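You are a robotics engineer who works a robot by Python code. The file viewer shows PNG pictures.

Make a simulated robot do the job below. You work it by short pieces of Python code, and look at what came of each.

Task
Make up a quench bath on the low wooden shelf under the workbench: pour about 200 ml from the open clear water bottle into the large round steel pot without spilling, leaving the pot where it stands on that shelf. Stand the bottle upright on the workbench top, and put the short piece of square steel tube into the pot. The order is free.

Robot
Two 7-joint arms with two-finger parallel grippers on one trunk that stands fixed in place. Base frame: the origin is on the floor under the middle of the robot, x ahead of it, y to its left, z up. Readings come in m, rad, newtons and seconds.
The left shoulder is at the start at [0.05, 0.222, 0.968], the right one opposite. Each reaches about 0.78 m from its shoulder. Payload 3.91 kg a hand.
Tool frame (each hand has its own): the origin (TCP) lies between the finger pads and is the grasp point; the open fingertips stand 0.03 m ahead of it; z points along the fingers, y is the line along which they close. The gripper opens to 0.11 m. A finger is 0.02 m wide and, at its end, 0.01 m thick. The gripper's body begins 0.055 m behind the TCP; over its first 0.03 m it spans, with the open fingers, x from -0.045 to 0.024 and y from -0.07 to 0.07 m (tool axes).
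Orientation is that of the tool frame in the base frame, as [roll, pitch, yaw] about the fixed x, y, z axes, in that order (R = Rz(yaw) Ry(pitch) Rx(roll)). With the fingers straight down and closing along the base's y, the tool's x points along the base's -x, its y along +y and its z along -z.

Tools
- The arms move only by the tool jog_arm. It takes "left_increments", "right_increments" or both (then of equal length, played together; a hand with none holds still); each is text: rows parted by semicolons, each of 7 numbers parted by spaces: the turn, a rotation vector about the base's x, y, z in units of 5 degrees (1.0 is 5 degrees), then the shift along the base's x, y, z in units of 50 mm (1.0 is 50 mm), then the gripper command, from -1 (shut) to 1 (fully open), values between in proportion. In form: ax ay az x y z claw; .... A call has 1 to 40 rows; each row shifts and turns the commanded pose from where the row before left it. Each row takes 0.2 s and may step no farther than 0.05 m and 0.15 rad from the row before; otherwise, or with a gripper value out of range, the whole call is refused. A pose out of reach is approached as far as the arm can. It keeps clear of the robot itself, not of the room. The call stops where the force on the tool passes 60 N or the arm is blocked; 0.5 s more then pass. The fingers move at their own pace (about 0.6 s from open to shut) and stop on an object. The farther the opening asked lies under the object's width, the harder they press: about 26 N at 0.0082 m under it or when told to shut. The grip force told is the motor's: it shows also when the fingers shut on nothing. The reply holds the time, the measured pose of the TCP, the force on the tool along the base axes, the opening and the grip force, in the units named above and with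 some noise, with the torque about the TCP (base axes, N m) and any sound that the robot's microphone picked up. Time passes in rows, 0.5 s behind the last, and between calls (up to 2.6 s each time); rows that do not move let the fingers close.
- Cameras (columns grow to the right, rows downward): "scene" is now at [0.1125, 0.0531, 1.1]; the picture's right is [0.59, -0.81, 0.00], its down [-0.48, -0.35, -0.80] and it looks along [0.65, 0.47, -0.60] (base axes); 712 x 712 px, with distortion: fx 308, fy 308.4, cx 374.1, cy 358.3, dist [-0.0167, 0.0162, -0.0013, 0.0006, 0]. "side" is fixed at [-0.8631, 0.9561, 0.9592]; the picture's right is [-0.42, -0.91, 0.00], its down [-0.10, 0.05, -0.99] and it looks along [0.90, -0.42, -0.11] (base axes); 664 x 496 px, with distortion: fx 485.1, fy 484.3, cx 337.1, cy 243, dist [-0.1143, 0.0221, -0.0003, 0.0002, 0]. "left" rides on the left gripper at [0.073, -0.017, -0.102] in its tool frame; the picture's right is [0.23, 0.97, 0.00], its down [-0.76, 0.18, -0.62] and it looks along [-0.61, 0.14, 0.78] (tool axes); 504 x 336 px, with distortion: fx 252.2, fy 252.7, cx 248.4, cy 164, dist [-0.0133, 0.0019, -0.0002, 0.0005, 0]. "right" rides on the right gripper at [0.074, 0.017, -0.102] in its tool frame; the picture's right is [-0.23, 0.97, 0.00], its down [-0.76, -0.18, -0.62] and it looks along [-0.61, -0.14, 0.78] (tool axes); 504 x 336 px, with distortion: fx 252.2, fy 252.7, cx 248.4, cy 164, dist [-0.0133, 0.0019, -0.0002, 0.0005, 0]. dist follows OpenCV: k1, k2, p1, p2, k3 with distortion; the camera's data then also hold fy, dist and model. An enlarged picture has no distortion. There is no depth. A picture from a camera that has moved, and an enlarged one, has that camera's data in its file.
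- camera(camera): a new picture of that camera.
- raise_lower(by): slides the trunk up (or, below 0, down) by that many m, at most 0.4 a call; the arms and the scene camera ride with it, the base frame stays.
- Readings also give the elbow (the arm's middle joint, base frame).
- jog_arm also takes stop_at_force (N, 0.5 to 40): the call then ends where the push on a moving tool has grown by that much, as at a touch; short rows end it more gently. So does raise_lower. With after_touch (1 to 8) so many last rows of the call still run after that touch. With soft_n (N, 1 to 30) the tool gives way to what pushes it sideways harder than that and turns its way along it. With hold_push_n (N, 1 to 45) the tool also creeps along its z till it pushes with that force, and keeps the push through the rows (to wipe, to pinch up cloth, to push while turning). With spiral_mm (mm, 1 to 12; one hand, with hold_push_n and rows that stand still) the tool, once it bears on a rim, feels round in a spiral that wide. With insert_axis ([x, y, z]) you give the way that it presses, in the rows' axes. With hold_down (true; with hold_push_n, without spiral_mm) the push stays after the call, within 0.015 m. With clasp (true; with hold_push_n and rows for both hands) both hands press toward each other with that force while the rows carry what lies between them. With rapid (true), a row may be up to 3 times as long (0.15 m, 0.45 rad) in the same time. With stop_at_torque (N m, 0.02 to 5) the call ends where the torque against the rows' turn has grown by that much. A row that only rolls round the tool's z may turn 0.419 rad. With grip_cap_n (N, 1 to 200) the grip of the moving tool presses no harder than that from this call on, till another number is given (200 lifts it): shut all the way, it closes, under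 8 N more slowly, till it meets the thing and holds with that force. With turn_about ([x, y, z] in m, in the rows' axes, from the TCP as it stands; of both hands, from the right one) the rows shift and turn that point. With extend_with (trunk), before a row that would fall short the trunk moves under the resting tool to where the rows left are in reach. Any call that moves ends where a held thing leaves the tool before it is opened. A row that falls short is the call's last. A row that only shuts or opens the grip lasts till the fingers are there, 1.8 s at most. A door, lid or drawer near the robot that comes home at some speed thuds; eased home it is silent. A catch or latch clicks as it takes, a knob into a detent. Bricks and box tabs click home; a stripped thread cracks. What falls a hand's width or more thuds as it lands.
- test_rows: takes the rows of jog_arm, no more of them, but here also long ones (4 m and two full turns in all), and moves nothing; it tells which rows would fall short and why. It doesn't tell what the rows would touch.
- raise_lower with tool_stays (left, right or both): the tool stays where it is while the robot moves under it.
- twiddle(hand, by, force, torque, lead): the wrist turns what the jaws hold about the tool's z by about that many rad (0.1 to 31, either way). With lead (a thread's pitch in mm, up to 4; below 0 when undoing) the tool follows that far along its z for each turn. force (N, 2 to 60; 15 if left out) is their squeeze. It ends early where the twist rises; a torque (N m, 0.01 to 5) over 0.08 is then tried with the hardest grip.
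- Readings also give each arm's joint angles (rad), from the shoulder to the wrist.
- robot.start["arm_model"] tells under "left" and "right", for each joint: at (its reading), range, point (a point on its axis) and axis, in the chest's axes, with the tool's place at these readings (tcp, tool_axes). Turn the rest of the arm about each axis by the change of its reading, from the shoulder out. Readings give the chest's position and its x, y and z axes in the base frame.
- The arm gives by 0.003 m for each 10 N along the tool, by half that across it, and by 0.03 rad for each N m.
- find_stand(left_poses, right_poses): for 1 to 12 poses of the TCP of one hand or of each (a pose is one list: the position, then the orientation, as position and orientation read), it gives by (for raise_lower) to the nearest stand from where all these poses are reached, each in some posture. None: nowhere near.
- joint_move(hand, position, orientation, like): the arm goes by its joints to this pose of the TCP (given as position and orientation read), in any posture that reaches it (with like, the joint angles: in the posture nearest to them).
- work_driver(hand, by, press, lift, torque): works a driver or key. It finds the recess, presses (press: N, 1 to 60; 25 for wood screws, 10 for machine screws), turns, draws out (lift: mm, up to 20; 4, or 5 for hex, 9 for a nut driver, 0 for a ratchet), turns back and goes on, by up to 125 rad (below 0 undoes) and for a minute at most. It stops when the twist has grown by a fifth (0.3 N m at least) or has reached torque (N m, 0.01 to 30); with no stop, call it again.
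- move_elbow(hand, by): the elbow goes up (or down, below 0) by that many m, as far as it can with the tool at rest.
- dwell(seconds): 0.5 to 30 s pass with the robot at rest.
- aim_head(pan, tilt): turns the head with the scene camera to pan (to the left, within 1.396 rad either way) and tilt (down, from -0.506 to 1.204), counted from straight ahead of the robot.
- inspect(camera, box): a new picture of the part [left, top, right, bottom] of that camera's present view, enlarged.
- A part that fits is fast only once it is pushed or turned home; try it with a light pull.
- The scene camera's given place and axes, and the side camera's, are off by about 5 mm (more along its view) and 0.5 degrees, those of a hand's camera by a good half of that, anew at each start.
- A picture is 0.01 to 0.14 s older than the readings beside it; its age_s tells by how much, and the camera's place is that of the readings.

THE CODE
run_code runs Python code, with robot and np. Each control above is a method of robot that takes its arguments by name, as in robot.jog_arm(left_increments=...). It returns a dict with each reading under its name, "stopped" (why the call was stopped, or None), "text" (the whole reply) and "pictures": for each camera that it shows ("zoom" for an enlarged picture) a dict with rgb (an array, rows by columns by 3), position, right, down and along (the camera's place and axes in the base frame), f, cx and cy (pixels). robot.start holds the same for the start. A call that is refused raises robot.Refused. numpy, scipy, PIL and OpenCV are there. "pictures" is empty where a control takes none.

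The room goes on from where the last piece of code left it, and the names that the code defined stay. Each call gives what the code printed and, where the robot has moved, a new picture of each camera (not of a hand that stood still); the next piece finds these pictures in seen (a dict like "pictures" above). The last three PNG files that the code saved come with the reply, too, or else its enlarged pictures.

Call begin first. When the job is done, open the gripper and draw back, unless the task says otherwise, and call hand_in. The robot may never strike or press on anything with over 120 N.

Request:
begin()

```text
The code runs in /workdir/runs/start0.
t: 0.0
left_position: [0.2577, 0.3882, 1.1481]
left_orientation: [-3.139, -0.001, -3.141]
left_force: [0.6, -0.8, -0.4]
left_torque: [-0.02, 0.03, 0.0]
left_finger_gap: 0.11
left_gripper_force: 0.0
left_joint angles: [0.276, 2.485, 0.171, 1.494, 2.515, -2.011, 0.098]
left_elbow: [0.0028, 0.4007, 1.2012]
right_position: [0.2738, 0.0526, 1.1802]
right_orientation: [-3.141, 0.0, 3.141]
right_force: [0.3, 0.4, -0.4]
right_torque: [0.02, 0.0, 0.02]
right_finger_gap: 0.11
right_gripper_force: 0.1
right_joint angles: [2.681, -0.061, -1.66, 0.972, -0.504, 2.011, -1.901]
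right_elbow: [0.1837, -0.1824, 1.232]
trunk travel left (down, up): [-0.21, 0.273]
chest position: [-0.0009, -0.0003, 0.967]
chest axes: [[1.0, 0.0002, 0.0], [-0.0002, 1.0, 0.0], [0.0, 0.0, 1.0]]
head pan, tilt: [0.632, 0.644]
at 0 s; pictures: scene, right, left, side
```

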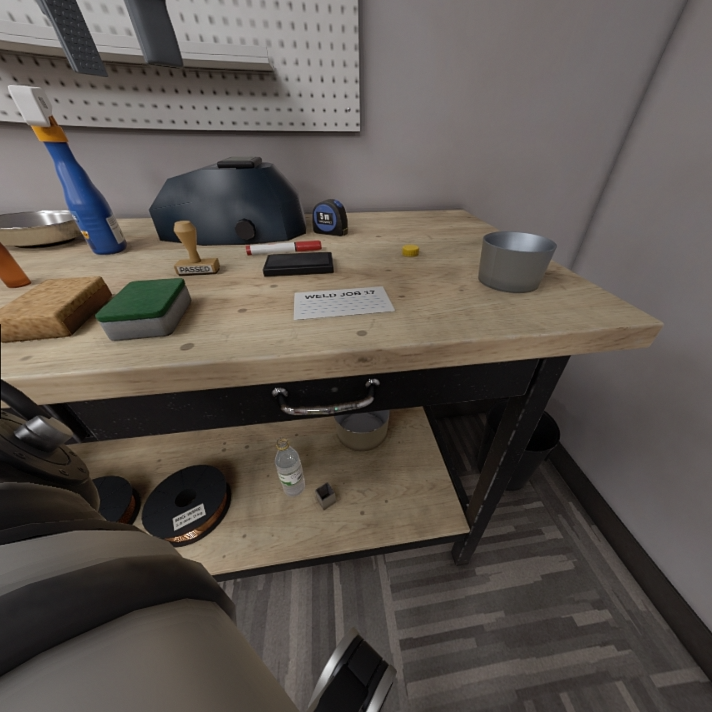

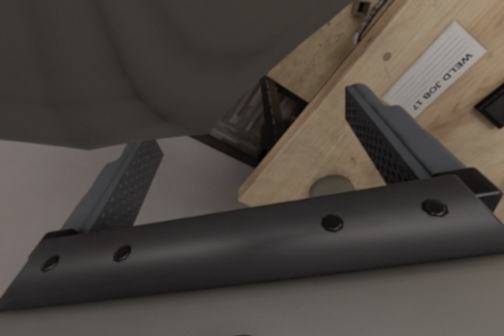

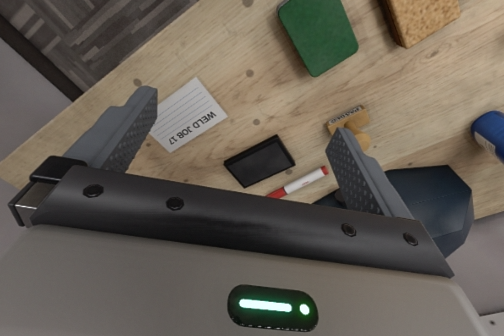

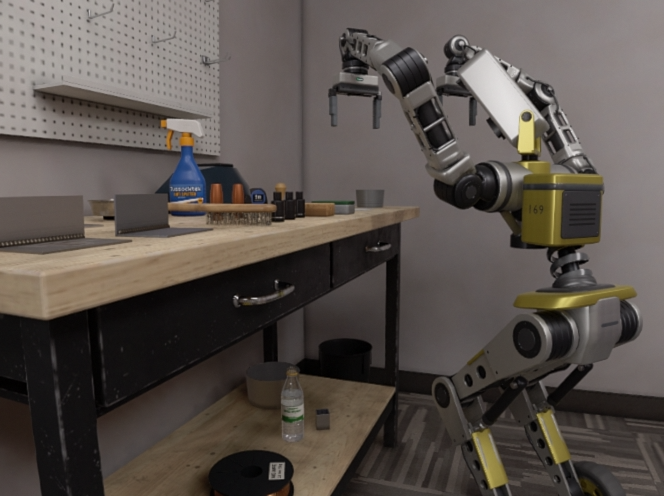

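```python
print({k:(v if k not in('pictures',) else None) for k,v in robot.start.items()})
for k,p in robot.start['pictures'].items():
    print(k,{a:b for a,b in p.items() if a!='rgb'})
r=robot.inspect(camera='scene',box=[250,380,430,560])
print(r['text'])
r2=robot.inspect(camera='side',box=[220,330,380,490])
print(r2['text'])
print({a:b for a,b in r2['pictures']['zoom'].items() if a!='rgb'})
```

```text
{'stopped': None, 'text': 't: 0.0\nleft_position: [0.2577, 0.3882, 1.1481]\nleft_orientation: [-3.139, -0.001, -3.141]\nleft_force: [0.6, -0.8, -0.4]\nleft_torque: [-0.02, 0.03, 0.0]\nleft_finger_gap: 0.11\nleft_gripper_force: 0.0\nleft_joint angles: [0.276, 2.485, 0.171, 1.494, 2.515, -2.011, 0.098]\nleft_elbow: [0.0028, 0.4007, 1.2012]\nright_position: [0.2738, 0.0526, 1.1802]\nright_orientation: [-3.141, 0.0, 3.141]\nright_force: [0.3, 0.4, -0.4]\nright_torque: [0.02, 0.0, 0.02]\nright_finger_gap: 0.11\nright_gripper_force: 0.1\nright_joint angles: [2.681, -0.061, -1.66, 0.972, -0.504, 2.011, -1.901]\nright_elbow: [0.1837, -0.1824, 1.232]\ntrunk travel left (down, up): [-0.21, 0.273]\nchest position: [-0.0009, -0.0003, 0.967]\nchest axes: [[1.0, 0.0002, 0.0], [-0.0002, 1.0, 0.0], [0.0, 0.0, 1.0]]\nhead pan, tilt: [0.632, 0.644]', 't': 0.0, 'left_position': [0.2577, 0.3882, 1.1481], 'left_orientation': [-3.139, -0.001, -3.141], 'left_force': [0.6, -0.8, -0.4], 'left_torque': [-0.02, 0.03, 0.0], 'left_finger_gap': 0.11, 'left_gripper_force': 0.0, 'left_joint angles': [0.276, 2.485, 0.171, 1.494, 2.515, -2.011, 0.098], 'left_elbow': [0.0028, 0.4007, 1.2012], 'right_position': [0.2738, 0.0526, 1.1802], 'right_orientation': [-3.141, 0.0, 3.141], 'right_force': [0.3, 0.4, -0.4], 'right_torque': [0.02, 0.0, 0.02], 'right_finger_gap': 0.11, 'right_gripper_force': 0.1, 'right_joint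 angles': [2.681, -0.061, -1.66, 0.972, -0.504, 2.011, -1.901], 'right_elbow': [0.1837, -0.1824, 1.232], 'trunk travel left (down, up)': [-0.21, 0.273], 'chest position': [-0.0009, -0.0003, 0.967], 'chest axes': [[1.0, 0.0002, 0.0], [-0.0002, 1.0, 0.0], [0.0, 0.0, 1.0]], 'head pan, tilt': [0.632, 0.644], 'pictures': None, 'arm_model': {'left': {'at': [0.27594, 2.48587, 0.17139, 1.49453, 2.51502, -2.0101, 0.09861], 'range': [[-1.15192, 2.96706], [-0.40143, 2.56563], [-2.56563, 2.56563], [0.03491, 2.51327], [-2.86234, 2.86234], [-2.00713, 2.00713], [-3.00197, 3.00197]], 'point': [[0.05, 0.1578, 0.0], [0.05, 0.2222, 0.0], [0.0307, 0.2767, 0.0681], [0.0041, 0.401, 0.2343], [0.0814, 0.4052, 0.2882], [0.2578, 0.3879, 0.3715], [0.2578, 0.3878, 0.3165]], 'axis': [[0.0, -1.0, 0.0], [0.9621, 0.0, 0.2725], [0.216, -0.6097, -0.7626], [0.3279, 0.781, -0.5316], [-0.9006, 0.0884, -0.4256], [-0.0982, -0.9952, 0.0011], [-0.0002, 0.0011, 1.0]], 'slides': [False, False, False, False, False, False, False], 'tcp': [0.2578, 0.3877, 0.1815], 'tool_axes': [[-1.0, -0.0002, -0.0002], [-0.0002, 1.0, -0.0011], [0.0002, -0.0011, -1.0]]}, 'right': {'at': [2.681, -0.06144, -1.66016, 0.97215, -0.5051, 2.00992, -1.90119], 'range': [[-1.15192, 2.96706], [-0.40143, 2.56563], [-2.56563, 2.56563], [0.03491, 2.51327], [-2.86234, 2.86234], [-2.00713, 2.00713], [-3.00197, 3.00197]], 'point': [[0.05, -0.1578, 0.0], [0.05, -0.2222, 0.0], [0.0896, -0.2168, 0.0798], [0.1831, -0.1841, 0.2642], [0.2169, -0.1154, 0.3193], [0.2744, 0.0522, 0.4027], [0.2744, 0.0522, 0.3477]], 'axis': [[0.0, -1.0, 0.0], [0.8958, 0.0, -0.4445], [0.4437, 0.0614, 0.8941], [-0.8946, 0.0891, 0.4378], [0.2937, 0.8558, 0.4258], [-0.9459, 0.3245, 0.0], [0.0002, 0.0007, -1.0]], 'slides': [False, False, False, False, False, False, False], 'tcp':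 [0.2744, 0.0523, 0.2127], 'tool_axes': [[-1.0, 0.0001, -0.0002], [0.0001, 1.0, 0.0007], [0.0002, 0.0007, -1.0]]}}}
scene {'position': array([0.1125, 0.0531, 1.1   ]), 'right': array([ 0.5912, -0.8065,  0.    ]), 'down': array([-0.4839, -0.3547, -0.8   ]), 'along': array([ 0.6452,  0.473 , -0.6   ]), 'f': 308.0, 'cx': 374.1, 'cy': 358.3, 'fy': 308.4, 'dist': array([-0.0167,  0.0162, -0.0013,  0.0006,  0.    ]), 'model': 'radial', 'age_s': 0.03}
right {'position': array([0.198 , 0.0704, 1.2828]), 'right': array([2.280e-01, 9.737e-01, 5.000e-04]), 'down': array([ 0.7615, -0.1787,  0.623 ]), 'along': array([ 0.6067, -0.1416, -0.7822]), 'f': 252.2, 'cx': 248.4, 'cy': 164.0, 'fy': 252.7, 'dist': array([-0.0133,  0.0019, -0.0002,  0.0005,  0.    ]), 'model': 'radial', 'age_s': 0.019}
left {'position': array([0.1846, 0.3721, 1.2501]), 'right': array([-2.283e-01,  9.735e-01, -8.000e-04]), 'down': array([0.7608, 0.1789, 0.6238]), 'along': array([ 0.6074,  0.1419, -0.7816]), 'f': 252.2, 'cx': 248.4, 'cy': 164.0, 'fy': 252.7, 'dist': array([-0.0133,  0.0019, -0.0002,  0.0005,  0.    ]), 'model': 'radial', 'age_s': 0.04}
side {'position': array([-0.8631,  0.9561,  0.9592]), 'right': array([-0.4203, -0.9074,  0.    ]), 'down': array([-0.0973,  0.0451, -0.9942]), 'along': array([ 0.9022, -0.4179, -0.1072]), 'f': 485.1, 'cx': 337.1, 'cy': 243.0, 'fy': 484.3, 'dist': array([-0.1143,  0.0221, -0.0003,  0.0002,  0.    ]), 'model': 'radial', 'age_s': 0.074}
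3.93 times; it has an f, cx and cy of its own
2.94 times; it has an f, cx and cy of its own
{'position': array([-0.8631,  0.9561,  0.9592]), 'right': array([-0.4203, -0.9074,  0.    ]), 'down': array([-0.0973,  0.0451, -0.9942]), 'along': array([ 0.9022, -0.4179, -0.1072]), 'f': 1425.9, 'cx': 445.6, 'cy': -257.5, 'age_s': 0.074}
at 0 s; pictures: 002_zoom.png, 003_zoom.png
```

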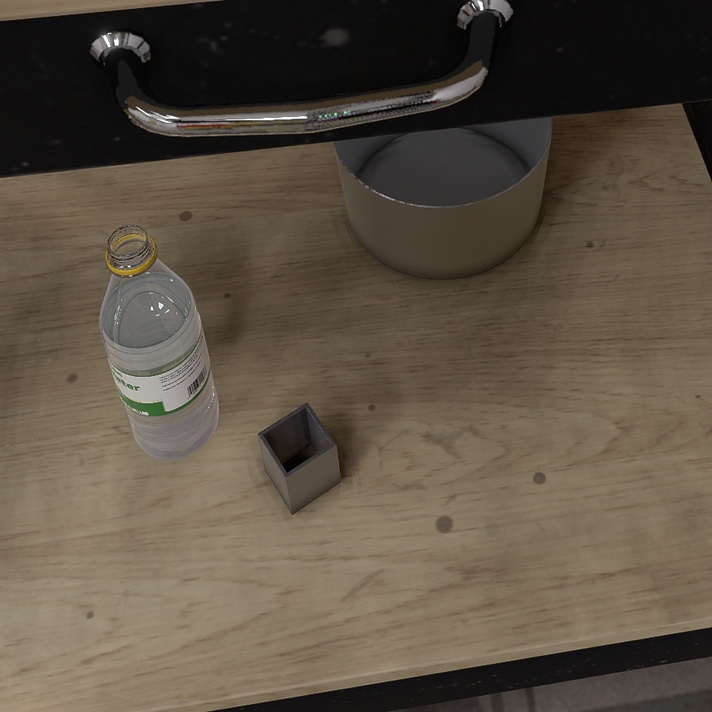

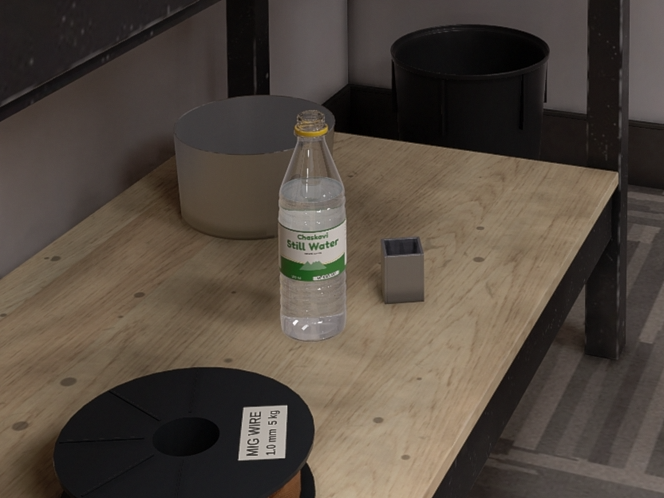

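```python
import cv2
from PIL import Image
from scipy.spatial.transform import Rotation as Rot
def ray(p,u,v):
    fx=p['f']; fy=p.get('fy',fx)
    if 'dist' in p and p['dist'] is not None:
        K=np.array([[fx,0,p['cx']],[0,fy,p['cy']],[0,0,1.]])
        x,y=cv2.undistortPoints(np.array([[[u,v]]],float),K,np.array(p['dist'],float))[0,0]
    else:
        x=(u-p['cx'])/fx;y=(v-p['cy'])/fy
    d=np.array(p['along'])+x*np.array(p['right'])+y*np.array(p['down'])
    return np.array(p['position'],float),d/np.linalg.norm(d)
def proj(p,X):
    X=np.atleast_2d(np.array(X,float))-p['position']
    c=np.stack([X@p['right'],X@p['down'],X@p['along']],1)
    fx=p['f']; fy=p.get('fy',fx)
    K=np.array([[fx,0,p['cx']],[0,fy,p['cy']],[0,0,1.]])
    d=np.array(p['dist'],float) if 'dist' in p else np.zeros(5)
    return cv2.projectPoints(c,np.zeros(3),np.zeros(3),K,d)[0][:,0]
def tri(*rays):
    A=np.zeros((3,3));b=np.zeros(3)
    for o,d in rays:
        M=np.eye(3)-np.outer(d,d);A+=M;b+=M@o
    X=np.linalg.solve(A,b)
    return X,[round(float(np.linalg.norm(np.cross(X-o,d))),4) for o,d in rays]
def onz(p,u,v,z):
    o,d=ray(p,u,v);return o+d*(z-o[2])/d[2]
np.set_printoptions(precision=4,suppress=True)
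A=r['pictures']['zoom'];B=r2['pictures']['zoom']
S0=robot.start['pictures']['scene'];D0=robot.start['pictures']['side']
print('mouth',tri(ray(A,129,241),ray(B,311,116)))
print('tube top c',tri(ray(A,297,438),ray(B,403,247)))
print('shelf corner',tri(ray(S0,469,531),ray(B,618,174)))
print('bench corner top',tri(ray(S0,663,323),ray(D0,420,207)))
print('handle',tri(ray(S0,330,409),ray(D0,378,249)))
print('cup top',tri(ray(S0,519,241),ray(D0,370,190)))
print('spool',tri(ray(S0,186,497),ray(B,186,434)))
```

```text
mouth (array([0.371 , 0.5279, 0.4678]), [0.0043, 0.0043])
tube top c (array([0.3946, 0.4249, 0.3073]), [0.0049, 0.0049])
shelf corner (array([0.5572, 0.0704, 0.2555]), [0.0022, 0.0022])
bench corner top (array([ 0.5877, -0.041 ,  0.9043]), [0.0031, 0.0031])
handle (array([0.3173, 0.2794, 0.7933]), [0.0038, 0.0038])
cup top (array([0.6048, 0.1533, 0.9654]), [0.0035, 0.0035])
spool (array([0.1607, 0.7061, 0.3158]), [0.0048, 0.0048])
at 0 s; pictures: none, as the robot has not moved
```

```python
for uv in [(663,323),(400,343),(200,358),(20,370),(466,209),(200,214)]:
    print('top',uv,onz(S0,*uv,0.903))
for uv in [(469,531),(220,575),(423,407),(292,490),(327,503),(362,440)]:
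    print('shelf',uv,onz(S0,*uv,0.255))
for uv in [(618,174),(440,490),(313,330),(403,302),(258,222)]:
    print('shelfB',uv,onz(B,*uv,0.255))
z1=robot.inspect(camera='side',box=[0,130,440,496])['pictures']['zoom']
z2=robot.inspect(camera='scene',box=[250,180,712,642])['pictures']['zoom']
z3=robot.inspect(camera='side',box=[255,355,345,445])['pictures']['zoom']
```

```text
top (663, 323) [ 0.5978 -0.041   0.903 ]
top (400, 343) [0.3653 0.2017 0.903 ]
top (200, 358) [0.2143 0.3591 0.903 ]
top (20, 370) [0.0966 0.4844 0.903 ]
top (466, 209) [1.0931 0.428  0.903 ]
top (200, 214) [0.5826 1.0145 0.903 ]
shelf (469, 531) [0.5592 0.072  0.255 ]
shelf (220, 575) [0.1161 0.5083 0.255 ]
shelf (423, 407) [0.8832 0.389  0.255 ]
shelf (292, 490) [0.3624 0.5339 0.255 ]
shelf (327, 503) [0.3944 0.4246 0.255 ]
shelf (362, 440) [0.6257 0.4802 0.255 ]
shelfB (618, 174) [0.5553 0.0691 0.255 ]
shelfB (440, 490) [0.0926 0.5183 0.255 ]
shelfB (313, 330) [0.3648 0.527  0.255 ]
shelfB (403, 302) [0.3782 0.4278 0.255 ]
shelfB (258, 222) [0.6118 0.5042 0.255 ]
at 0 s; pictures: 004_zoom.png, 005_zoom.png, 006_zoom.png
```

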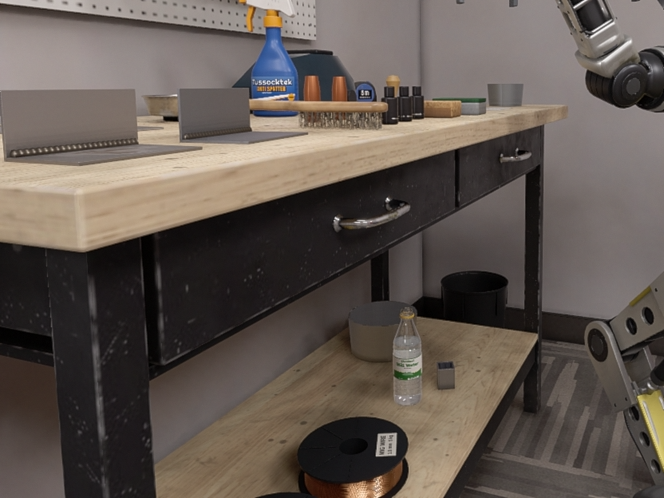

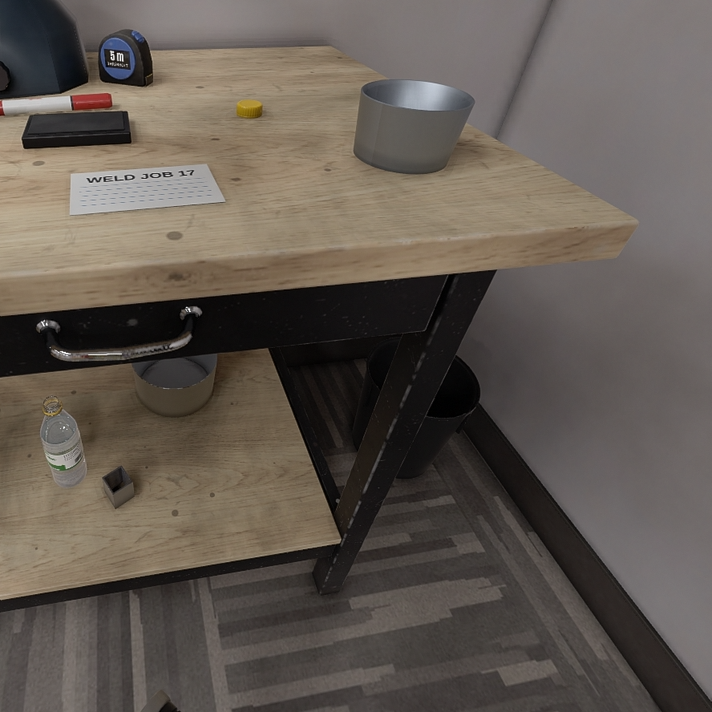

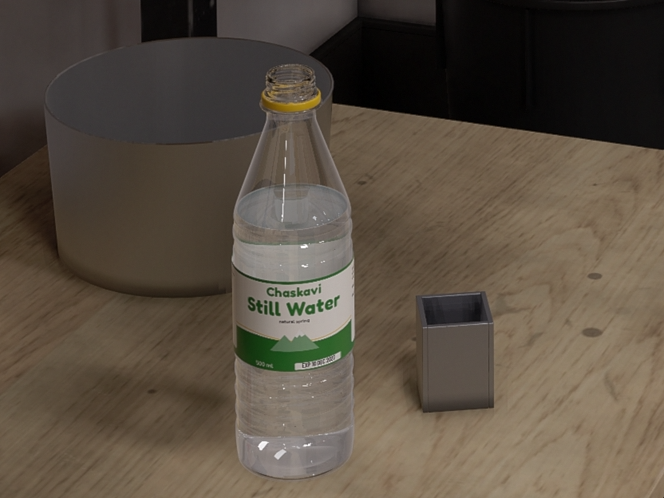

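```python
TH=np.radians(44.5)
N=np.array([np.cos(TH),np.sin(TH),0]);T=np.array([-np.sin(TH),np.cos(TH),0]);Z=np.array([0,0,1.])
RB=np.stack([N,T,Z],1)
def tob(X): return np.array(X)@RB
def frb(X): return np.array(X)@RB.T
for nm,rs in dict(drl=(ray(S0,92,441),ray(z1,458,207)),drr=(ray(z2,427,330),ray(z1,541,165)),topund=(ray(z2,620,258),ray(z1,567,118)),top=(ray(z2,638,222),ray(z1,567,105)),
   tube1=(ray(A,259,434),ray(z3,424,326)),tube2=(ray(A,286,474),ray(z3,493,323)),tube3=(ray(A,336,444),ray(z3,485,291)),tube4=(ray(A,307,403),ray(z3,416,294)),tubeb=(ray(A,292,513),ray(z3,494,407)),
   mouth=(ray(A,129,240),ray(z3,290,74))).items():
    X,e=tri(*rs);print(nm,X,tob(X),e)
print('wall',[tob(onz(S0,*uv,0)) for uv in [(560,470),(700,665)]])
print('card',[tob(onz(S0,*uv,0.903)) for uv in [(294,292),(384,287),(394,312),(293,321)]])
print('cap',tob(onz(S0,410,253,0.903)),'cup',tob(onz(S0,510,280,0.903)),'sponge',tob(onz(S0,172,333,0.903)),tob(onz(S0,191,304,0.903)),'pad',tob(onz(S0,333,272,0.903)))
from scipy.optimize import least_squares
def circfit(obs,x0):
    def res(x):
        o=[]
        for p,pts in obs:
            for uv in pts:
                X=onz(p,*uv,x[2]);o.append(np.hypot(X[0]-x[0],X[1]-x[1])-x[3])
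        return o
    s=least_squares(res,x0);return s.x,np.abs(s.fun).max()
x,e=circfit([(A,[(336,150),(360,182),(400,201),(445,207),(490,198),(530,175),(551,135)]),(z3,[(45,100),(70,68),(130,45),(200,37),(270,44),(320,62),(333,82),(80,130),(150,142),(230,139)])],[0.62,0.49,0.35,0.09])
print('pot rim',x,tob(x[:3]),e)

AM=robot.start['arm_model']
def fk(hand,q,chest=(0,0,0.967)):
    m=AM[hand];R=np.eye(3);p=np.zeros(3);pts=[];axs=[]
    for i in range(7):
        a=np.array(m['axis'][i]);a=a/np.linalg.norm(a);c=np.array(m['point'][i])
        pts.append(R@c+p+chest);axs.append(R@a)
        Ri=Rot.from_rotvec(a*(q[i]-m['at'][i])).as_matrix()
        p=p+R@(c-Ri@c);R=R@Ri
    return R@np.array(m['tcp'])+p+chest,R@np.array(m['tool_axes']).T,np.array(pts),np.array(axs)
print(fk('left',np.zeros(7)))
```

```text
drl [0.0981 0.5262 0.7495] [0.4388 0.3065 0.7495] [0.0047, 0.0047]
drr [0.559  0.0672 0.7432] [ 0.4458 -0.3439  0.7432] [0.0048, 0.0048]
topund [ 0.5978 -0.0459  0.8664] [ 0.3942 -0.4517  0.8664] [0.0013, 0.0013]
top [ 0.5916 -0.0412  0.9038] [ 0.3931 -0.444   0.9038] [0.0009, 0.0009]
tube1 [0.3817 0.4487 0.308 ] [0.5867 0.0525 0.308 ] [0.0039, 0.0039]
tube2 [0.3714 0.4129 0.3075] [0.5543 0.0342 0.3075] [0.005, 0.005]
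tube3 [0.4078 0.4009 0.3075] [0.5718 0.0001 0.3075] [0.0041, 0.0041]
tube4 [0.4185 0.4381 0.3083] [0.6056 0.0191 0.3083] [0.0036, 0.0036]
tubeb [0.3699 0.4126 0.2592] [0.5531 0.035  0.2592] [0.0044, 0.0044]
mouth [0.3714 0.5282 0.4681] [0.6351 0.1165 0.4681] [0.0043, 0.0043]
wall [array([ 0.7199, -0.8838,  0.    ]), array([ 0.173 , -0.8789,  0.    ])]
card [array([0.558 , 0.0163, 0.903 ]), array([ 0.5562, -0.12  ,  0.903 ]), array([ 0.4752, -0.1197,  0.903 ]), array([0.4704, 0.0121, 0.903 ])]
cap [ 0.707  -0.1975  0.903 ] cup [ 0.554  -0.3261  0.903 ] sponge [0.4621 0.1547 0.903 ] [0.5391 0.1569 0.903 ] pad [ 0.6294 -0.0445  0.903 ]
pot rim [0.6527 0.4971 0.3547 0.0881] [ 0.8139 -0.1029  0.3547] 0.005567711539731526
(array([0.05  , 0.2222, 0.1914]), array([[-1.    ,  0.0001,  0.0001],
       [ 0.0001,  1.    , -0.    ],
       [-0.0001, -0.    , -1.    ]]), array([[0.05  , 0.1578, 0.967 ],
       [0.05  , 0.2222, 0.967 ],
       [0.05  , 0.2222, 0.8777],
       [0.07  , 0.2222, 0.6694],
       [0.05  , 0.2222, 0.5772],
       [0.05  , 0.2222, 0.3814],
       [0.05  , 0.2221, 0.3264]]), array([[ 0.    , -1.    ,  0.    ],
       [ 1.    ,  0.    ,  0.0001],
       [-0.0001, -0.    ,  1.    ],
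       [ 0.0001, -1.    ,  0.    ],
       [-0.0001,  0.    ,  1.    ],
       [-0.    , -1.    ,  0.    ],
       [-0.0001,  0.    ,  1.    ]]))
at 0 s; pictures: none, as the robot has not moved
```

```python
ST={}
def upd(r):
    for k,v in r.items():
        if k not in('pictures','text'): ST[k]=v
    return r
upd(robot.start)
def pose(h): return np.array(ST[h+'_position']),Rot.from_euler('xyz',ST[h+'_orientation']).as_matrix()
def qq(h): return np.array(ST[h+'_joint angles'])
GR={'left':1.0,'right':1.0}
def mkrows(p0,R0,way,g,ds=0.03,da=0.1):
    rows=[]
    for p1,R1 in way:
        dp=np.array(p1)-p0;rv=Rot.from_matrix(R1@R0.T).as_rotvec()
        n=max(1,int(np.ceil(max(np.linalg.norm(dp)/ds,np.linalg.norm(rv)/da))))
        for i in range(n): rows.append(list(rv/n/np.radians(5))+list(dp/n/0.05)+[g])
        p0=np.array(p1);R0=R1
    return rows
def rtxt(rows): return '; '.join(' '.join('%.5f'%x for x in r) for r in rows)
def show(h):
    p,R=pose(h)
    print('t',ST['t'],h,'p',p,'b',tob(p),'zb',tob(R[:,2]),'xb',tob(R[:,0]),'F',ST[h+'_force'],'gap',ST[h+'_finger_gap'],ST[h+'_gripper_force'],'q',qq(h),'elb_b',tob(ST[h+'_elbow']),'chest',ST['chest position'],'stopped',ST['stopped'])
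def go(h,way,g=None,ds=0.03,da=0.1,test=False,**kw):
    if g is None:g=GR[h]
    rows=mkrows(*pose(h),way,g,ds,da)
    if test:
        print(robot.test_rows(**{h+'_increments':rtxt(rows)})['text']);return
    GR[h]=g
    for i in range(0,len(rows),40):
        r=upd(robot.jog_arm(**{h+'_increments':rtxt(rows[i:i+40])},**kw))
        ex=[l for l in r['text'].split('\n') if not l.startswith(('t:','left_','right_','trunk','chest','head'))]
        if ex:print(ex)
        if r['stopped']:break
    show(h);return r
p,R=pose('right')
go('right',[((0.30,-0.35,1.15),R)],test=True)
```

```text
right hand would fall short: row 1, 2, 3, 4, 5, 6, 7, 8, 9, 10, 11, 12, 13, 14 (row 1: the arm would meet the robot's body; short by 0.024 m and 0.0 rad; another posture of the arm reaches the last pose; with extend_with the robot looks for a place from which the rows are in reach)
at 0 s; pictures: scene, side
```

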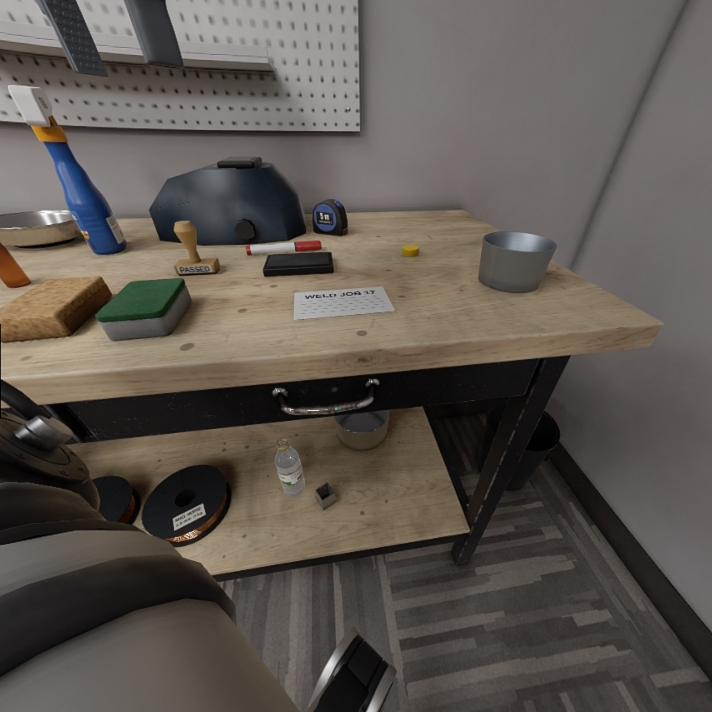

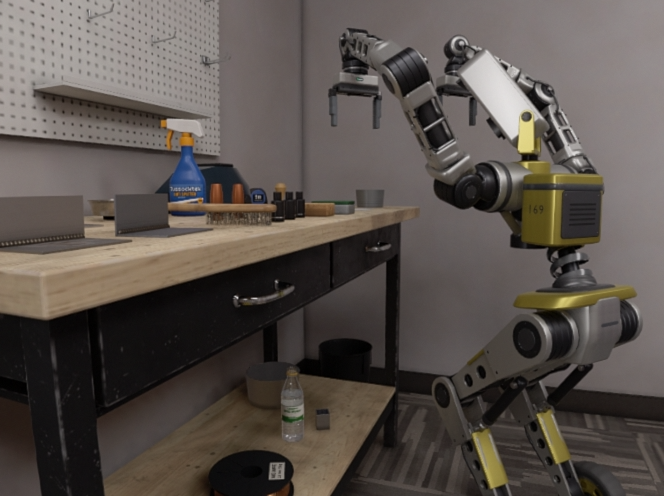

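```python
p,R=pose('right')
go('right',[((0.36,0.05,1.15),R),((0.40,-0.1,1.1),R),((0.35,-0.35,1.05),R)],test=True)
go('right',[((0.36,0.05,1.10),R),((0.40,-0.1,1.05),R),((0.35,-0.35,1.0),R)],test=True)
go('right',[((0.33,0.05,1.18),R)],test=True)
go('right',[((0.274,0.05,1.12),R)],test=True)
```

```text
every row is in reach
every row is in reach
every row is in reach
right hand would fall short: row 1, 2, 3 (row 1: the arm would meet the robot's body; short by 0.019 m and 0.0 rad; the last pose is in reach with the trunk moved by 0.05 m; with extend_with the robot looks for a place from which the rows are in reach)
at 0 s; pictures: scene, side
```

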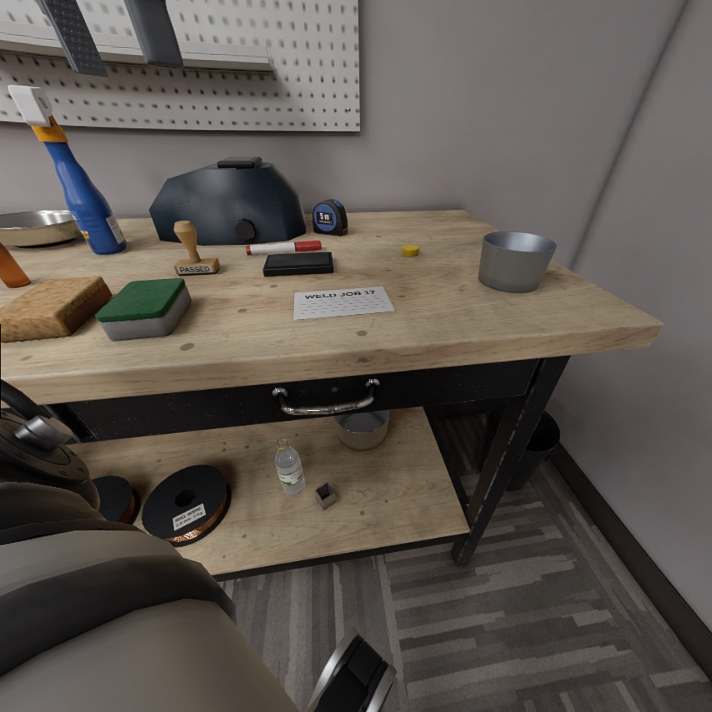

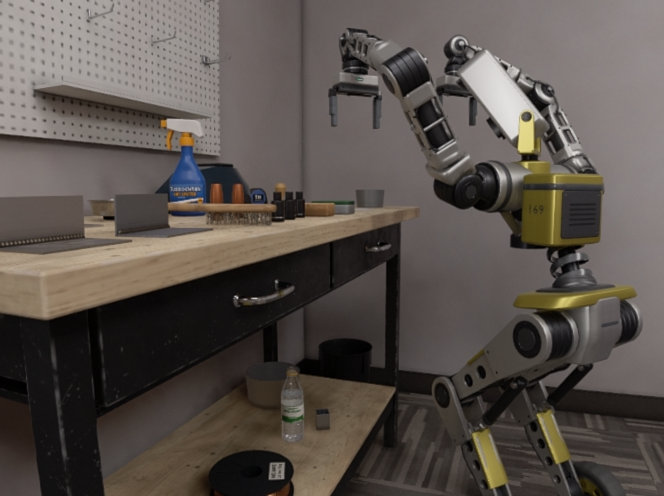

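```python
p,R=pose('right')
go('right',[((0.36,0.05,1.17),R),((0.40,-0.1,1.1),R),((0.28,-0.42,1.0),R)])
```

```text
['right hand out of reach, approached as far as the arm can: row 19 (row 19: joint 1, 6 at its end (1 is at the shoulder); short by 0.005 m and 0.0 rad)', "right joints allow a turn about the tool's z of: [5.411, -0.349]"]
t 4.6 right p [ 0.3022 -0.3628  1.017 ] b [-0.0387 -0.4706  1.017 ] zb [ 0.0039  0.0012 -1.    ] xb [-0.7144  0.6998 -0.002 ] F [0.8, 0.0, 1.3] gap 0.11 0.1 q [ 2.962  1.234 -2.321  1.885 -1.004  2.012 -2.525] elb_b [-0.2886 -0.4152  1.0717] chest [0.0007, 0.0004, 0.9656] stopped None
at 5 s; pictures: scene, right, side
```

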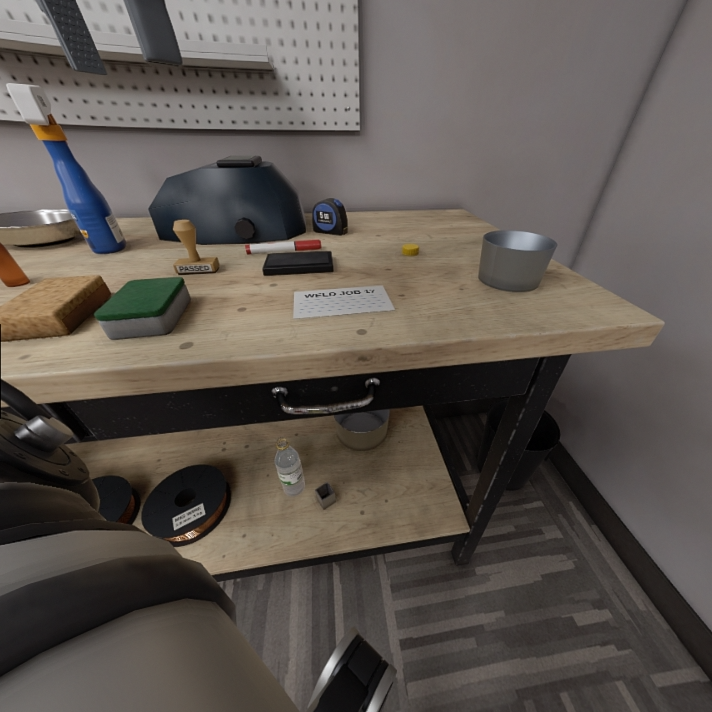

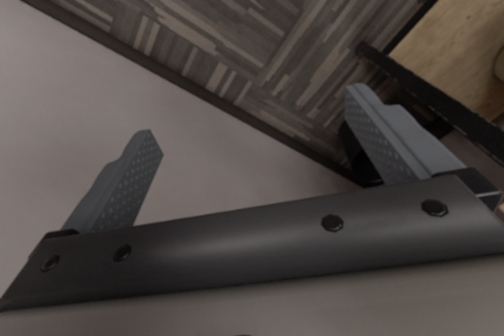

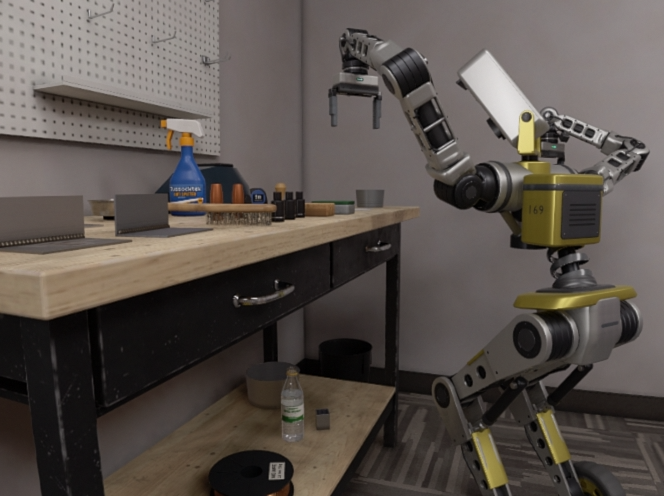

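```python
LIM=np.array(AM['left']['range'])
_ax=[np.array(a)/np.linalg.norm(a) for a in AM['left']['axis']];_pt=[np.array(a) for a in AM['left']['point']];_at=np.array(AM['left']['at'])
_K=[np.array([[0,-a[2],a[1]],[a[2],0,-a[0]],[-a[1],a[0],0]]) for a in _ax];_K2=[k@k for k in _K]
_tcp=np.array(AM['left']['tcp']);_ta=Rot.from_matrix(np.array(AM['left']['tool_axes']).T).as_matrix()
def fkl(q,cz):
    R=np.eye(3);p=np.array([0,0,cz],float);pts=np.zeros((7,3));axs=np.zeros((7,3))
    for i in range(7):
        pts[i]=R@_pt[i]+p;axs[i]=R@_ax[i];d=q[i]-_at[i]
        Ri=np.eye(3)+np.sin(d)*_K[i]+(1-np.cos(d))*_K2[i]
        p=p+R@(_pt[i]-Ri@_pt[i]);R=R@Ri
    return R@_tcp+p,R@_ta,pts,axs
def ik(p,R,q0,cz,it=60,mg=0.02):
    q=np.array(q0,float)
    for k in range(it):
        pp,RR,pts,axs=fkl(q,cz)
        e=np.r_[p-pp,0.3*Rot.from_matrix(R@RR.T).as_rotvec()]
        if np.linalg.norm(e)<2e-4:return q,True
        J=np.r_[np.cross(axs,pp-pts).T,0.3*axs.T]
        free=np.ones(7,bool)
        for _ in range(3):
            Jf=J*free;dq=Jf.T@np.linalg.solve(Jf@Jf.T+2e-4*np.eye(6),e)
            bad=((q<=LIM[:,0]+mg+1e-9)&(dq<0))|((q>=LIM[:,1]-mg-1e-9)&(dq>0))
            if not bad.any():break
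            free&=~bad
        dq*=min(1,0.5/max(np.abs(dq).max(),1e-9))
        q=np.clip(q+dq,LIM[:,0]+mg,LIM[:,1]-mg)
    return q,False
BOX=dict(top=([0.393,-0.45,0.865],[1.1,1.2,0.904]),drawer=([0.437,-0.39,0.742],[1.0,1.1,0.865]),handle=([0.395,-0.10,0.775],[0.44,0.06,0.815]),
 shelf=([0.445,-0.345,0.2],[0.95,1.1,0.258]),leg=([0.437,-0.39,0],[0.49,-0.335,0.8]),spool=([0.50,0.28,0.25],[0.72,0.5,0.32]))
def dbox(P,b):
    lo,hi=np.array(b[0]),np.array(b[1]);d=np.maximum(lo-P,P-hi)
    return np.linalg.norm(np.maximum(d,0),axis=1)+np.minimum(d.max(1),0)
def spheres(q,cz):
    p,R,pts,axs=fkl(q,cz);S=[]
    for s in np.linspace(0.25,1,5):S.append(np.r_[pts[1]+(pts[3]-pts[1])*s,0.06])
    for s in np.linspace(0.15,1,6):S.append(np.r_[pts[3]+(pts[5]-pts[3])*s,0.055])
    for l,r in [((0,0,-0.14),0.045),((-0.01,0.04,-0.085),0.04),((-0.01,-0.04,-0.085),0.04),((0.07,-0.017,-0.11),0.03),((0,0.06,0.0),0.015),((0,-0.06,0.0),0.015),((0,0.06,0.025),0.01),((0,-0.06,0.025),0.01)]:
        S.append(np.r_[p+R@np.array(l),r])
    return np.array(S)
def clear(q,cz):
    S=spheres(q,cz);P=tob(S[:,:3]);o={k:(dbox(P,b)-S[:,3]).min() for k,b in BOX.items()}
    o['body']=(dbox(S[1:,:3],([-0.12,-0.14,cz-0.45],[0.12,0.14,cz+0.06]))-S[1:,3]).min()
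    k=min(o,key=o.get);return round(o[k],3),k
def Rt(yaw,pitch,roll=0):
    "tool z at yaw (deg, from bench normal, + left), pitch down; x up at roll 0; roll about tool z"
    y,p=np.radians([yaw,pitch]);z=frb([np.cos(y)*np.cos(p),np.sin(y)*np.cos(p),-np.sin(p)]);x=frb([np.cos(y)*np.sin(p),np.sin(y)*np.sin(p),np.cos(p)])
    return np.stack([x,np.cross(z,x),z],1)@Rot.from_euler('z',roll,degrees=True).as_matrix()
rng=np.random.default_rng(0)
def sols(pb,R,cz,n=60,top=12):
    o=[]
    for i in range(n):
        q,ok=ik(frb(pb),R,rng.uniform(LIM[:,0],LIM[:,1]),cz)
        if ok:o.append((clear(q,cz),q,tob(fkl(q,cz)[2][3])))
    o.sort(key=lambda a:-a[0][0])
    for c,q,e in o[:top]:print(c,np.round(q,2),np.round(e,2),'lim',round(np.minimum(q-LIM[:,0],LIM[:,1]-q).min(),2))
    print(len(o));return o
CZ=0.757
print('grasp');o=sols([0.633,0.119,0.36],Rt(-10,0),CZ,top=20)
print('pour');o=sols([0.80,0.04,0.42],Rt(-10,0,85),CZ,top=20)
print('tube in');o=sols([0.79,-0.095,0.33],Rt(-20,50),CZ,top=20)
```

```text
grasp
(np.float64(0.047), 'shelf') [-0.27  0.92 -0.53  1.41 -1.29 -1.08 -0.65] [0.33 0.31 0.57] lim 0.89
(np.float64(0.047), 'shelf') [2.91 2.19 2.55 1.41 1.89 1.11 2.5 ] [0.34 0.31 0.58] lim 0.02
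(np.float64(0.047), 'shelf') [2.92 2.18 2.53 1.41 1.9  1.12 2.51] [0.34 0.31 0.58] lim 0.04
(np.float64(0.047), 'shelf') [-0.39  0.49  0.11  1.41 -1.82 -0.62 -0.66] [0.23 0.28 0.51] lim 0.77
(np.float64(0.047), 'shelf') [-0.39  0.61 -0.03  1.41  1.49  0.74  2.45] [0.26 0.3  0.52] lim 0.55
(np.float64(0.047), 'shelf') [-0.35  0.34  0.28  1.41 -2.1  -0.47 -0.54] [0.21 0.25 0.49] lim 0.74
(np.float64(0.047), 'shelf') [ 2.91  2.19  2.54  1.41 -1.25 -1.11 -0.64] [0.34 0.31 0.58] lim 0.02
(np.float64(0.047), 'shelf') [2.92 2.18 2.52 1.41 1.9  1.12 2.51] [0.34 0.31 0.58] lim 0.04
(np.float64(0.047), 'shelf') [-0.23  0.95 -0.6   1.41 -1.25 -1.11 -0.64] [0.34 0.31 0.58] lim 0.89
(np.float64(0.047), 'shelf') [2.91 2.18 2.53 1.41 1.9  1.12 2.51] [0.34 0.31 0.58] lim 0.03
(np.float64(0.047), 'shelf') [ 0.12  1.1  -1.19  1.41  2.14  1.33  2.61] [0.39 0.29 0.61] lim 0.39
(np.float64(0.046), 'body') [-0.28  0.15  0.5   1.41  0.45  0.33  2.98] [0.18 0.21 0.47] lim 0.02
(np.float64(0.046), 'body') [-0.28  0.15  0.5   1.41  0.45  0.33  2.98] [0.19 0.21 0.47] lim 0.02
(np.float64(0.046), 'body') [-0.28  0.15  0.51  1.41 -2.71 -0.33 -0.15] [0.18 0.21 0.47] lim 0.15
(np.float64(0.046), 'body') [-0.28  0.15  0.5   1.41  0.45  0.33  2.98] [0.18 0.21 0.47] lim 0.02
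(np.float64(0.046), 'body') [-0.28  0.15  0.5   1.41  0.45  0.33  2.98] [0.18 0.21 0.47] lim 0.02
(np.float64(0.045), 'drawer') [ 0.55  1.12 -1.8   1.41  2.34  1.48  2.74] [0.43 0.26 0.63] lim 0.27
(np.float64(0.043), 'body') [-0.26  0.12  0.54  1.41 -2.84 -0.32 -0.05] [0.18 0.2  0.47] lim 0.02
(np.float64(0.039), 'body') [ 0.98  0.04  2.49  1.41  0.79 -1.5   0.76] [ 0.38 -0.02  0.58] lim 0.08
(np.float64(0.037), 'body') [ 0.97  0.03  2.47  1.41 -2.33  1.48 -2.37] [ 0.37 -0.03  0.58] lim 0.1
41
pour
(np.float64(0.081), 'shelf') [0.26 0.53 0.06 0.93 1.23 0.36 0.97] [0.36 0.17 0.51] lim 0.89
(np.float64(0.081), 'shelf') [0.26 0.55 0.02 0.93 1.3  0.38 0.95] [0.36 0.18 0.52] lim 0.89
(np.float64(0.081), 'shelf') [0.27 0.48 0.16 0.93 1.08 0.31 1.03] [0.35 0.16 0.51] lim 0.88
(np.float64(0.081), 'shelf') [ 0.31  0.75 -0.43  0.93  1.73  0.59  0.93] [0.39 0.2  0.55] lim 0.89
(np.float64(0.081), 'shelf') [ 0.26  0.52  0.09  0.93 -1.95 -0.34 -2.16] [0.36 0.17 0.51] lim 0.85
(np.float64(0.081), 'shelf') [0.26 0.55 0.03 0.93 1.28 0.37 0.96] [0.36 0.18 0.52] lim 0.89
(np.float64(0.081), 'shelf') [ 0.26  0.59 -0.06  0.93 -1.75 -0.42 -2.21] [0.37 0.18 0.52] lim 0.79
(np.float64(0.081), 'shelf') [ 0.26  0.53  0.06  0.93 -1.91 -0.36 -2.17] [0.36 0.17 0.51] lim 0.83
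(np.float64(0.08), 'drawer') [ 0.47  0.89 -0.9   0.93 -1.13 -0.76 -2.13] [0.42 0.21 0.58] lim 0.87
(np.float64(0.074), 'body') [0.29 0.39 0.35 0.93 0.63 0.23 1.28] [0.34 0.14 0.5 ] lim 0.79
(np.float64(0.074), 'body') [ 0.3   0.38  0.36  0.93 -2.54 -0.23 -1.84] [0.34 0.14 0.5 ] lim 0.32
(np.float64(0.07), 'drawer') [ 0.53  0.91 -1.05  0.93 -1.05 -0.8  -2.1 ] [0.43 0.21 0.59] lim 0.89
(np.float64(0.069), 'body') [ 0.32  0.34  0.45  0.93 -2.82 -0.21 -1.64] [0.34 0.13 0.5 ] lim 0.04
(np.float64(0.063), 'body') [ 0.35  0.29  0.56  0.93 -0.11  0.2   1.81] [0.34 0.11 0.5 ] lim 0.69
(np.float64(0.062), 'body') [ 0.36  0.27  0.59  0.93 -0.21  0.21  1.88] [0.34 0.11 0.5 ] lim 0.68
(np.float64(0.062), 'body') [ 0.36  0.27  0.6   0.93 -0.25  0.21  1.91] [0.34 0.11 0.5 ] lim 0.67
(np.float64(0.061), 'body') [ 0.36  0.26  0.62  0.93  2.83 -0.21 -1.19] [0.34 0.1  0.5 ] lim 0.03
(np.float64(0.057), 'body') [ 0.39  0.23  0.7   0.93 -0.58  0.23  2.14] [0.34 0.09 0.5 ] lim 0.63
(np.float64(0.055), 'drawer') [ 0.65  0.94 -1.3   0.93 -0.93 -0.87 -2.04] [0.44 0.2  0.61] lim 0.89
(np.float64(0.053), 'drawer') [ 0.67  0.95 -1.34  0.93 -0.92 -0.88 -2.03] [0.44 0.2  0.61] lim 0.89
37
tube in
(np.float64(0.043), 'shelf') [ 1.02  0.47 -1.44  0.2  -1.73  0.38  0.28] [0.44 0.04 0.61] lim 0.16
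(np.float64(0.043), 'shelf') [ 1.06  0.33  2.16  0.1   1.31  0.36 -0.14] [0.44 0.04 0.61] lim 0.07
(np.float64(0.043), 'shelf') [ 0.93  0.39 -0.21  0.19 -2.77  0.46  0.1 ] [0.44 0.04 0.61] lim 0.09
(np.float64(0.043), 'shelf') [ 1.06  0.46 -1.88  0.2  -1.31  0.33  0.27] [0.44 0.04 0.62] lim 0.16
(np.float64(0.043), 'shelf') [ 1.1   0.3   2.28  0.19 -1.84 -0.33  2.88] [0.44 0.03 0.62] lim 0.12
(np.float64(0.043), 'shelf') [ 1.08  0.46 -2.07  0.2  -1.12  0.32  0.25] [0.44 0.04 0.62] lim 0.16
(np.float64(0.043), 'shelf') [ 0.93  0.39 -0.22  0.19 -2.76  0.46  0.1 ] [0.44 0.04 0.61] lim 0.1
(np.float64(0.043), 'shelf') [ 0.98  0.29  1.05  0.2  -0.67 -0.45  2.97] [0.43 0.03 0.61] lim 0.03
(np.float64(0.043), 'shelf') [ 0.93  0.4  -0.23  0.19 -2.75  0.46  0.11] [0.44 0.04 0.61] lim 0.11
(np.float64(0.043), 'shelf') [ 1.04  0.47 -1.65  0.2   1.6  -0.36 -2.86] [0.44 0.04 0.62] lim 0.14
(np.float64(0.043), 'shelf') [ 1.08  0.46 -2.03  0.2  -1.16  0.32  0.26] [0.44 0.04 0.62] lim 0.16
(np.float64(0.043), 'shelf') [ 0.95  0.43 -0.61  0.2   0.69 -0.44 -2.96] [0.44 0.04 0.61] lim 0.04
(np.float64(0.043), 'shelf') [ 1.11  0.43 -2.53  0.2  -0.57  0.28  0.15] [0.44 0.04 0.62] lim 0.04
(np.float64(0.043), 'shelf') [ 1.04  0.33  1.72  0.08  1.74  0.38 -0.11] [0.44 0.04 0.61] lim 0.04
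(np.float64(0.043), 'shelf') [ 1.08  0.46 -2.06  0.19  2.03 -0.32 -2.89] [0.44 0.04 0.62] lim 0.11
(np.float64(0.043), 'shelf') [ 0.95  0.43 -0.62  0.2  -2.44  0.44  0.18] [0.44 0.04 0.61] lim 0.16
(np.float64(0.043), 'shelf') [ 0.96  0.3   0.81  0.19  2.68  0.46 -0.12] [0.43 0.03 0.61] lim 0.16
(np.float64(0.043), 'shelf') [ 0.93  0.39 -0.16  0.19 -2.81  0.46  0.09] [0.43 0.04 0.61] lim 0.05
(np.float64(0.043), 'shelf') [ 1.08  0.46 -2.08  0.2  -1.11  0.32  0.25] [0.44 0.04 0.62] lim 0.16
(np.float64(0.043), 'shelf') [ 0.97  0.3   0.93  0.19  2.57  0.45 -0.14] [0.43 0.03 0.61] lim 0.16
31
at 5 s; pictures: none, as the robot has not moved
```

```python
print('transit');o=sols([0.29,-0.27,CZ-0.19],Rt(-75,0),CZ,n=80,top=25)
print('place');o2=sols([0.47,-0.21,1.01],Rt(-55,0),1.24,n=60,top=15)
```

```text
transit
(np.float64(0.055), 'body') [ 0.73  0.69 -1.53  2.26  2.33  1.02  1.55] [0.43 0.13 0.58] lim 0.26
(np.float64(0.053), 'drawer') [ 0.92  0.68 -1.74  2.26  2.34  1.13  1.67] [0.45 0.11 0.61] lim 0.26
(np.float64(0.052), 'body') [ 0.62  0.68 -1.42  2.26  2.34  0.95  1.47] [0.41 0.14 0.56] lim 0.26
(np.float64(0.05), 'body') [ 0.54  0.67 -1.34  2.26  2.34  0.91  1.42] [0.4  0.15 0.55] lim 0.26
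(np.float64(0.045), 'body') [ 0.39  0.63 -1.19  2.26 -0.78 -0.82 -1.84] [0.38 0.17 0.53] lim 0.26
(np.float64(0.043), 'body') [ 0.33  0.61 -1.13  2.26 -0.76 -0.78 -1.9 ] [0.37 0.17 0.52] lim 0.26
(np.float64(0.043), 'body') [ 0.35  0.61 -1.14  2.26  2.37  0.79  1.26] [0.37 0.17 0.52] lim 0.26
(np.float64(0.041), 'body') [ 0.29  0.59 -1.08  2.26 -0.75 -0.75 -1.94] [0.36 0.17 0.51] lim 0.26
(np.float64(0.039), 'body') [ 0.25  0.57 -1.04  2.25  2.4   0.73  1.17] [0.35 0.18 0.51] lim 0.26
(np.float64(0.033), 'body') [ 0.18  0.53 -0.97  2.26  2.44  0.68  1.08] [0.33 0.18 0.5 ] lim 0.26
(np.float64(0.029), 'body') [ 0.13  0.5  -0.92  2.26 -0.67 -0.64 -2.13] [0.32 0.18 0.49] lim 0.26
(np.float64(0.022), 'body') [ 0.07  0.46 -0.85  2.25  2.52  0.6   0.91] [0.3  0.18 0.48] lim 0.26
(np.float64(0.016), 'drawer') [ 1.17  0.62 -1.98  2.26  2.38  1.28  1.83] [0.47 0.07 0.65] lim 0.26
(np.float64(-0.006), 'drawer') [ 1.3   0.56 -2.12  2.26  2.41  1.36  1.93] [0.47 0.05 0.68] lim 0.26
(np.float64(-0.012), 'body') [-0.18  0.18 -0.58  2.26 -0.17 -0.44 -2.94] [0.19 0.18 0.46] lim 0.06
(np.float64(-0.012), 'body') [-0.18  0.18 -0.58  2.26 -0.17 -0.44 -2.94] [0.19 0.18 0.46] lim 0.06
(np.float64(-0.019), 'drawer') [ 1.38  0.51 -2.2   2.26  2.44  1.42  1.99] [0.47 0.04 0.69] lim 0.26
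(np.float64(-0.022), 'drawer') [ 1.4   0.5  -2.23  2.26 -0.7  -1.43 -1.13] [0.47 0.03 0.7 ] lim 0.26
(np.float64(-0.024), 'drawer') [ 1.41  0.49 -2.24  2.26 -0.69 -1.44 -1.12] [0.47 0.03 0.7 ] lim 0.26
(np.float64(-0.026), 'body') [-0.26  0.05 -0.5   2.26  0.09 -0.44  2.98] [0.15 0.17 0.46] lim 0.02
(np.float64(-0.026), 'body') [-0.26  0.05 -0.5   2.26  0.09 -0.44  2.98] [0.15 0.17 0.46] lim 0.02
(np.float64(-0.028), 'body') [-0.27  0.04 -0.49  2.26  0.12 -0.44  2.94] [0.15 0.17 0.47] lim 0.06
(np.float64(-0.028), 'body') [-0.26  0.04 -0.49  2.26  0.11 -0.44  2.95] [0.15 0.17 0.46] lim 0.05
(np.float64(-0.029), 'body') [-0.27  0.03 -0.49  2.26  0.13 -0.44  2.93] [0.15 0.17 0.47] lim 0.07
(np.float64(-0.043), 'body') [-0.31 -0.06 -0.43  2.25 -2.84  0.46 -0.45] [0.12 0.16 0.47] lim 0.02
43
place
(np.float64(0.056), 'top') [ 0.13  0.78 -0.73  2.06 -0.9  -0.66 -1.59] [0.36 0.23 1.02] lim 0.46
(np.float64(0.056), 'top') [ 0.35  0.9  -1.    2.06  2.22  0.81  1.73] [0.4  0.23 1.06] lim 0.46
(np.float64(0.056), 'top') [ 1.22  0.92 -2.05  2.06 -0.82 -1.23 -1.01] [0.48 0.16 1.16] lim 0.46
(np.float64(0.056), 'top') [ 0.55  0.96 -1.25  2.06 -0.91 -0.92 -1.31] [0.43 0.22 1.08] lim 0.46
(np.float64(0.056), 'top') [ 0.32  0.89 -0.97  2.06 -0.92 -0.79 -1.43] [0.4  0.23 1.05] lim 0.46
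(np.float64(0.056), 'top') [ 1.42  0.83 -2.31  2.06 -0.76 -1.35 -0.89] [0.49 0.13 1.19] lim 0.26
(np.float64(0.056), 'top') [ 0.93  0.98 -1.7   2.06 -0.87 -1.1  -1.14] [0.46 0.19 1.13] lim 0.46
(np.float64(0.056), 'top') [ 1.01  0.97 -1.8   2.06 -0.86 -1.13 -1.11] [0.47 0.18 1.14] lim 0.46
(np.float64(0.056), 'top') [ 1.48  0.79 -2.39  2.06 -0.74 -1.39 -0.85] [0.49 0.12 1.21] lim 0.18
(np.float64(0.056), 'top') [ 1.53  0.75 -2.46  2.06 -0.71 -1.43 -0.8 ] [0.49 0.1  1.22] lim 0.1
(np.float64(0.056), 'top') [ 1.35  0.87 -2.22  2.06 -0.79 -1.3  -0.94] [0.48 0.14 1.18] lim 0.35
(np.float64(0.056), 'top') [ 0.81  0.98 -1.56  2.06 -0.89 -1.04 -1.19] [0.45 0.2  1.11] lim 0.46
(np.float64(0.056), 'top') [ 1.51  0.77 -2.43  2.06 -0.72 -1.41 -0.82] [0.49 0.11 1.21] lim 0.14
(np.float64(0.056), 'top') [ 0.17  0.8  -0.77  2.06 -0.91 -0.69 -1.55] [0.37 0.23 1.03] lim 0.46
(np.float64(0.056), 'top') [ 1.41  0.84 -2.3   2.06  2.38  1.34  2.25] [0.49 0.13 1.19] lim 0.27
36
at 5 s; pictures: none, as the robot has not moved
```

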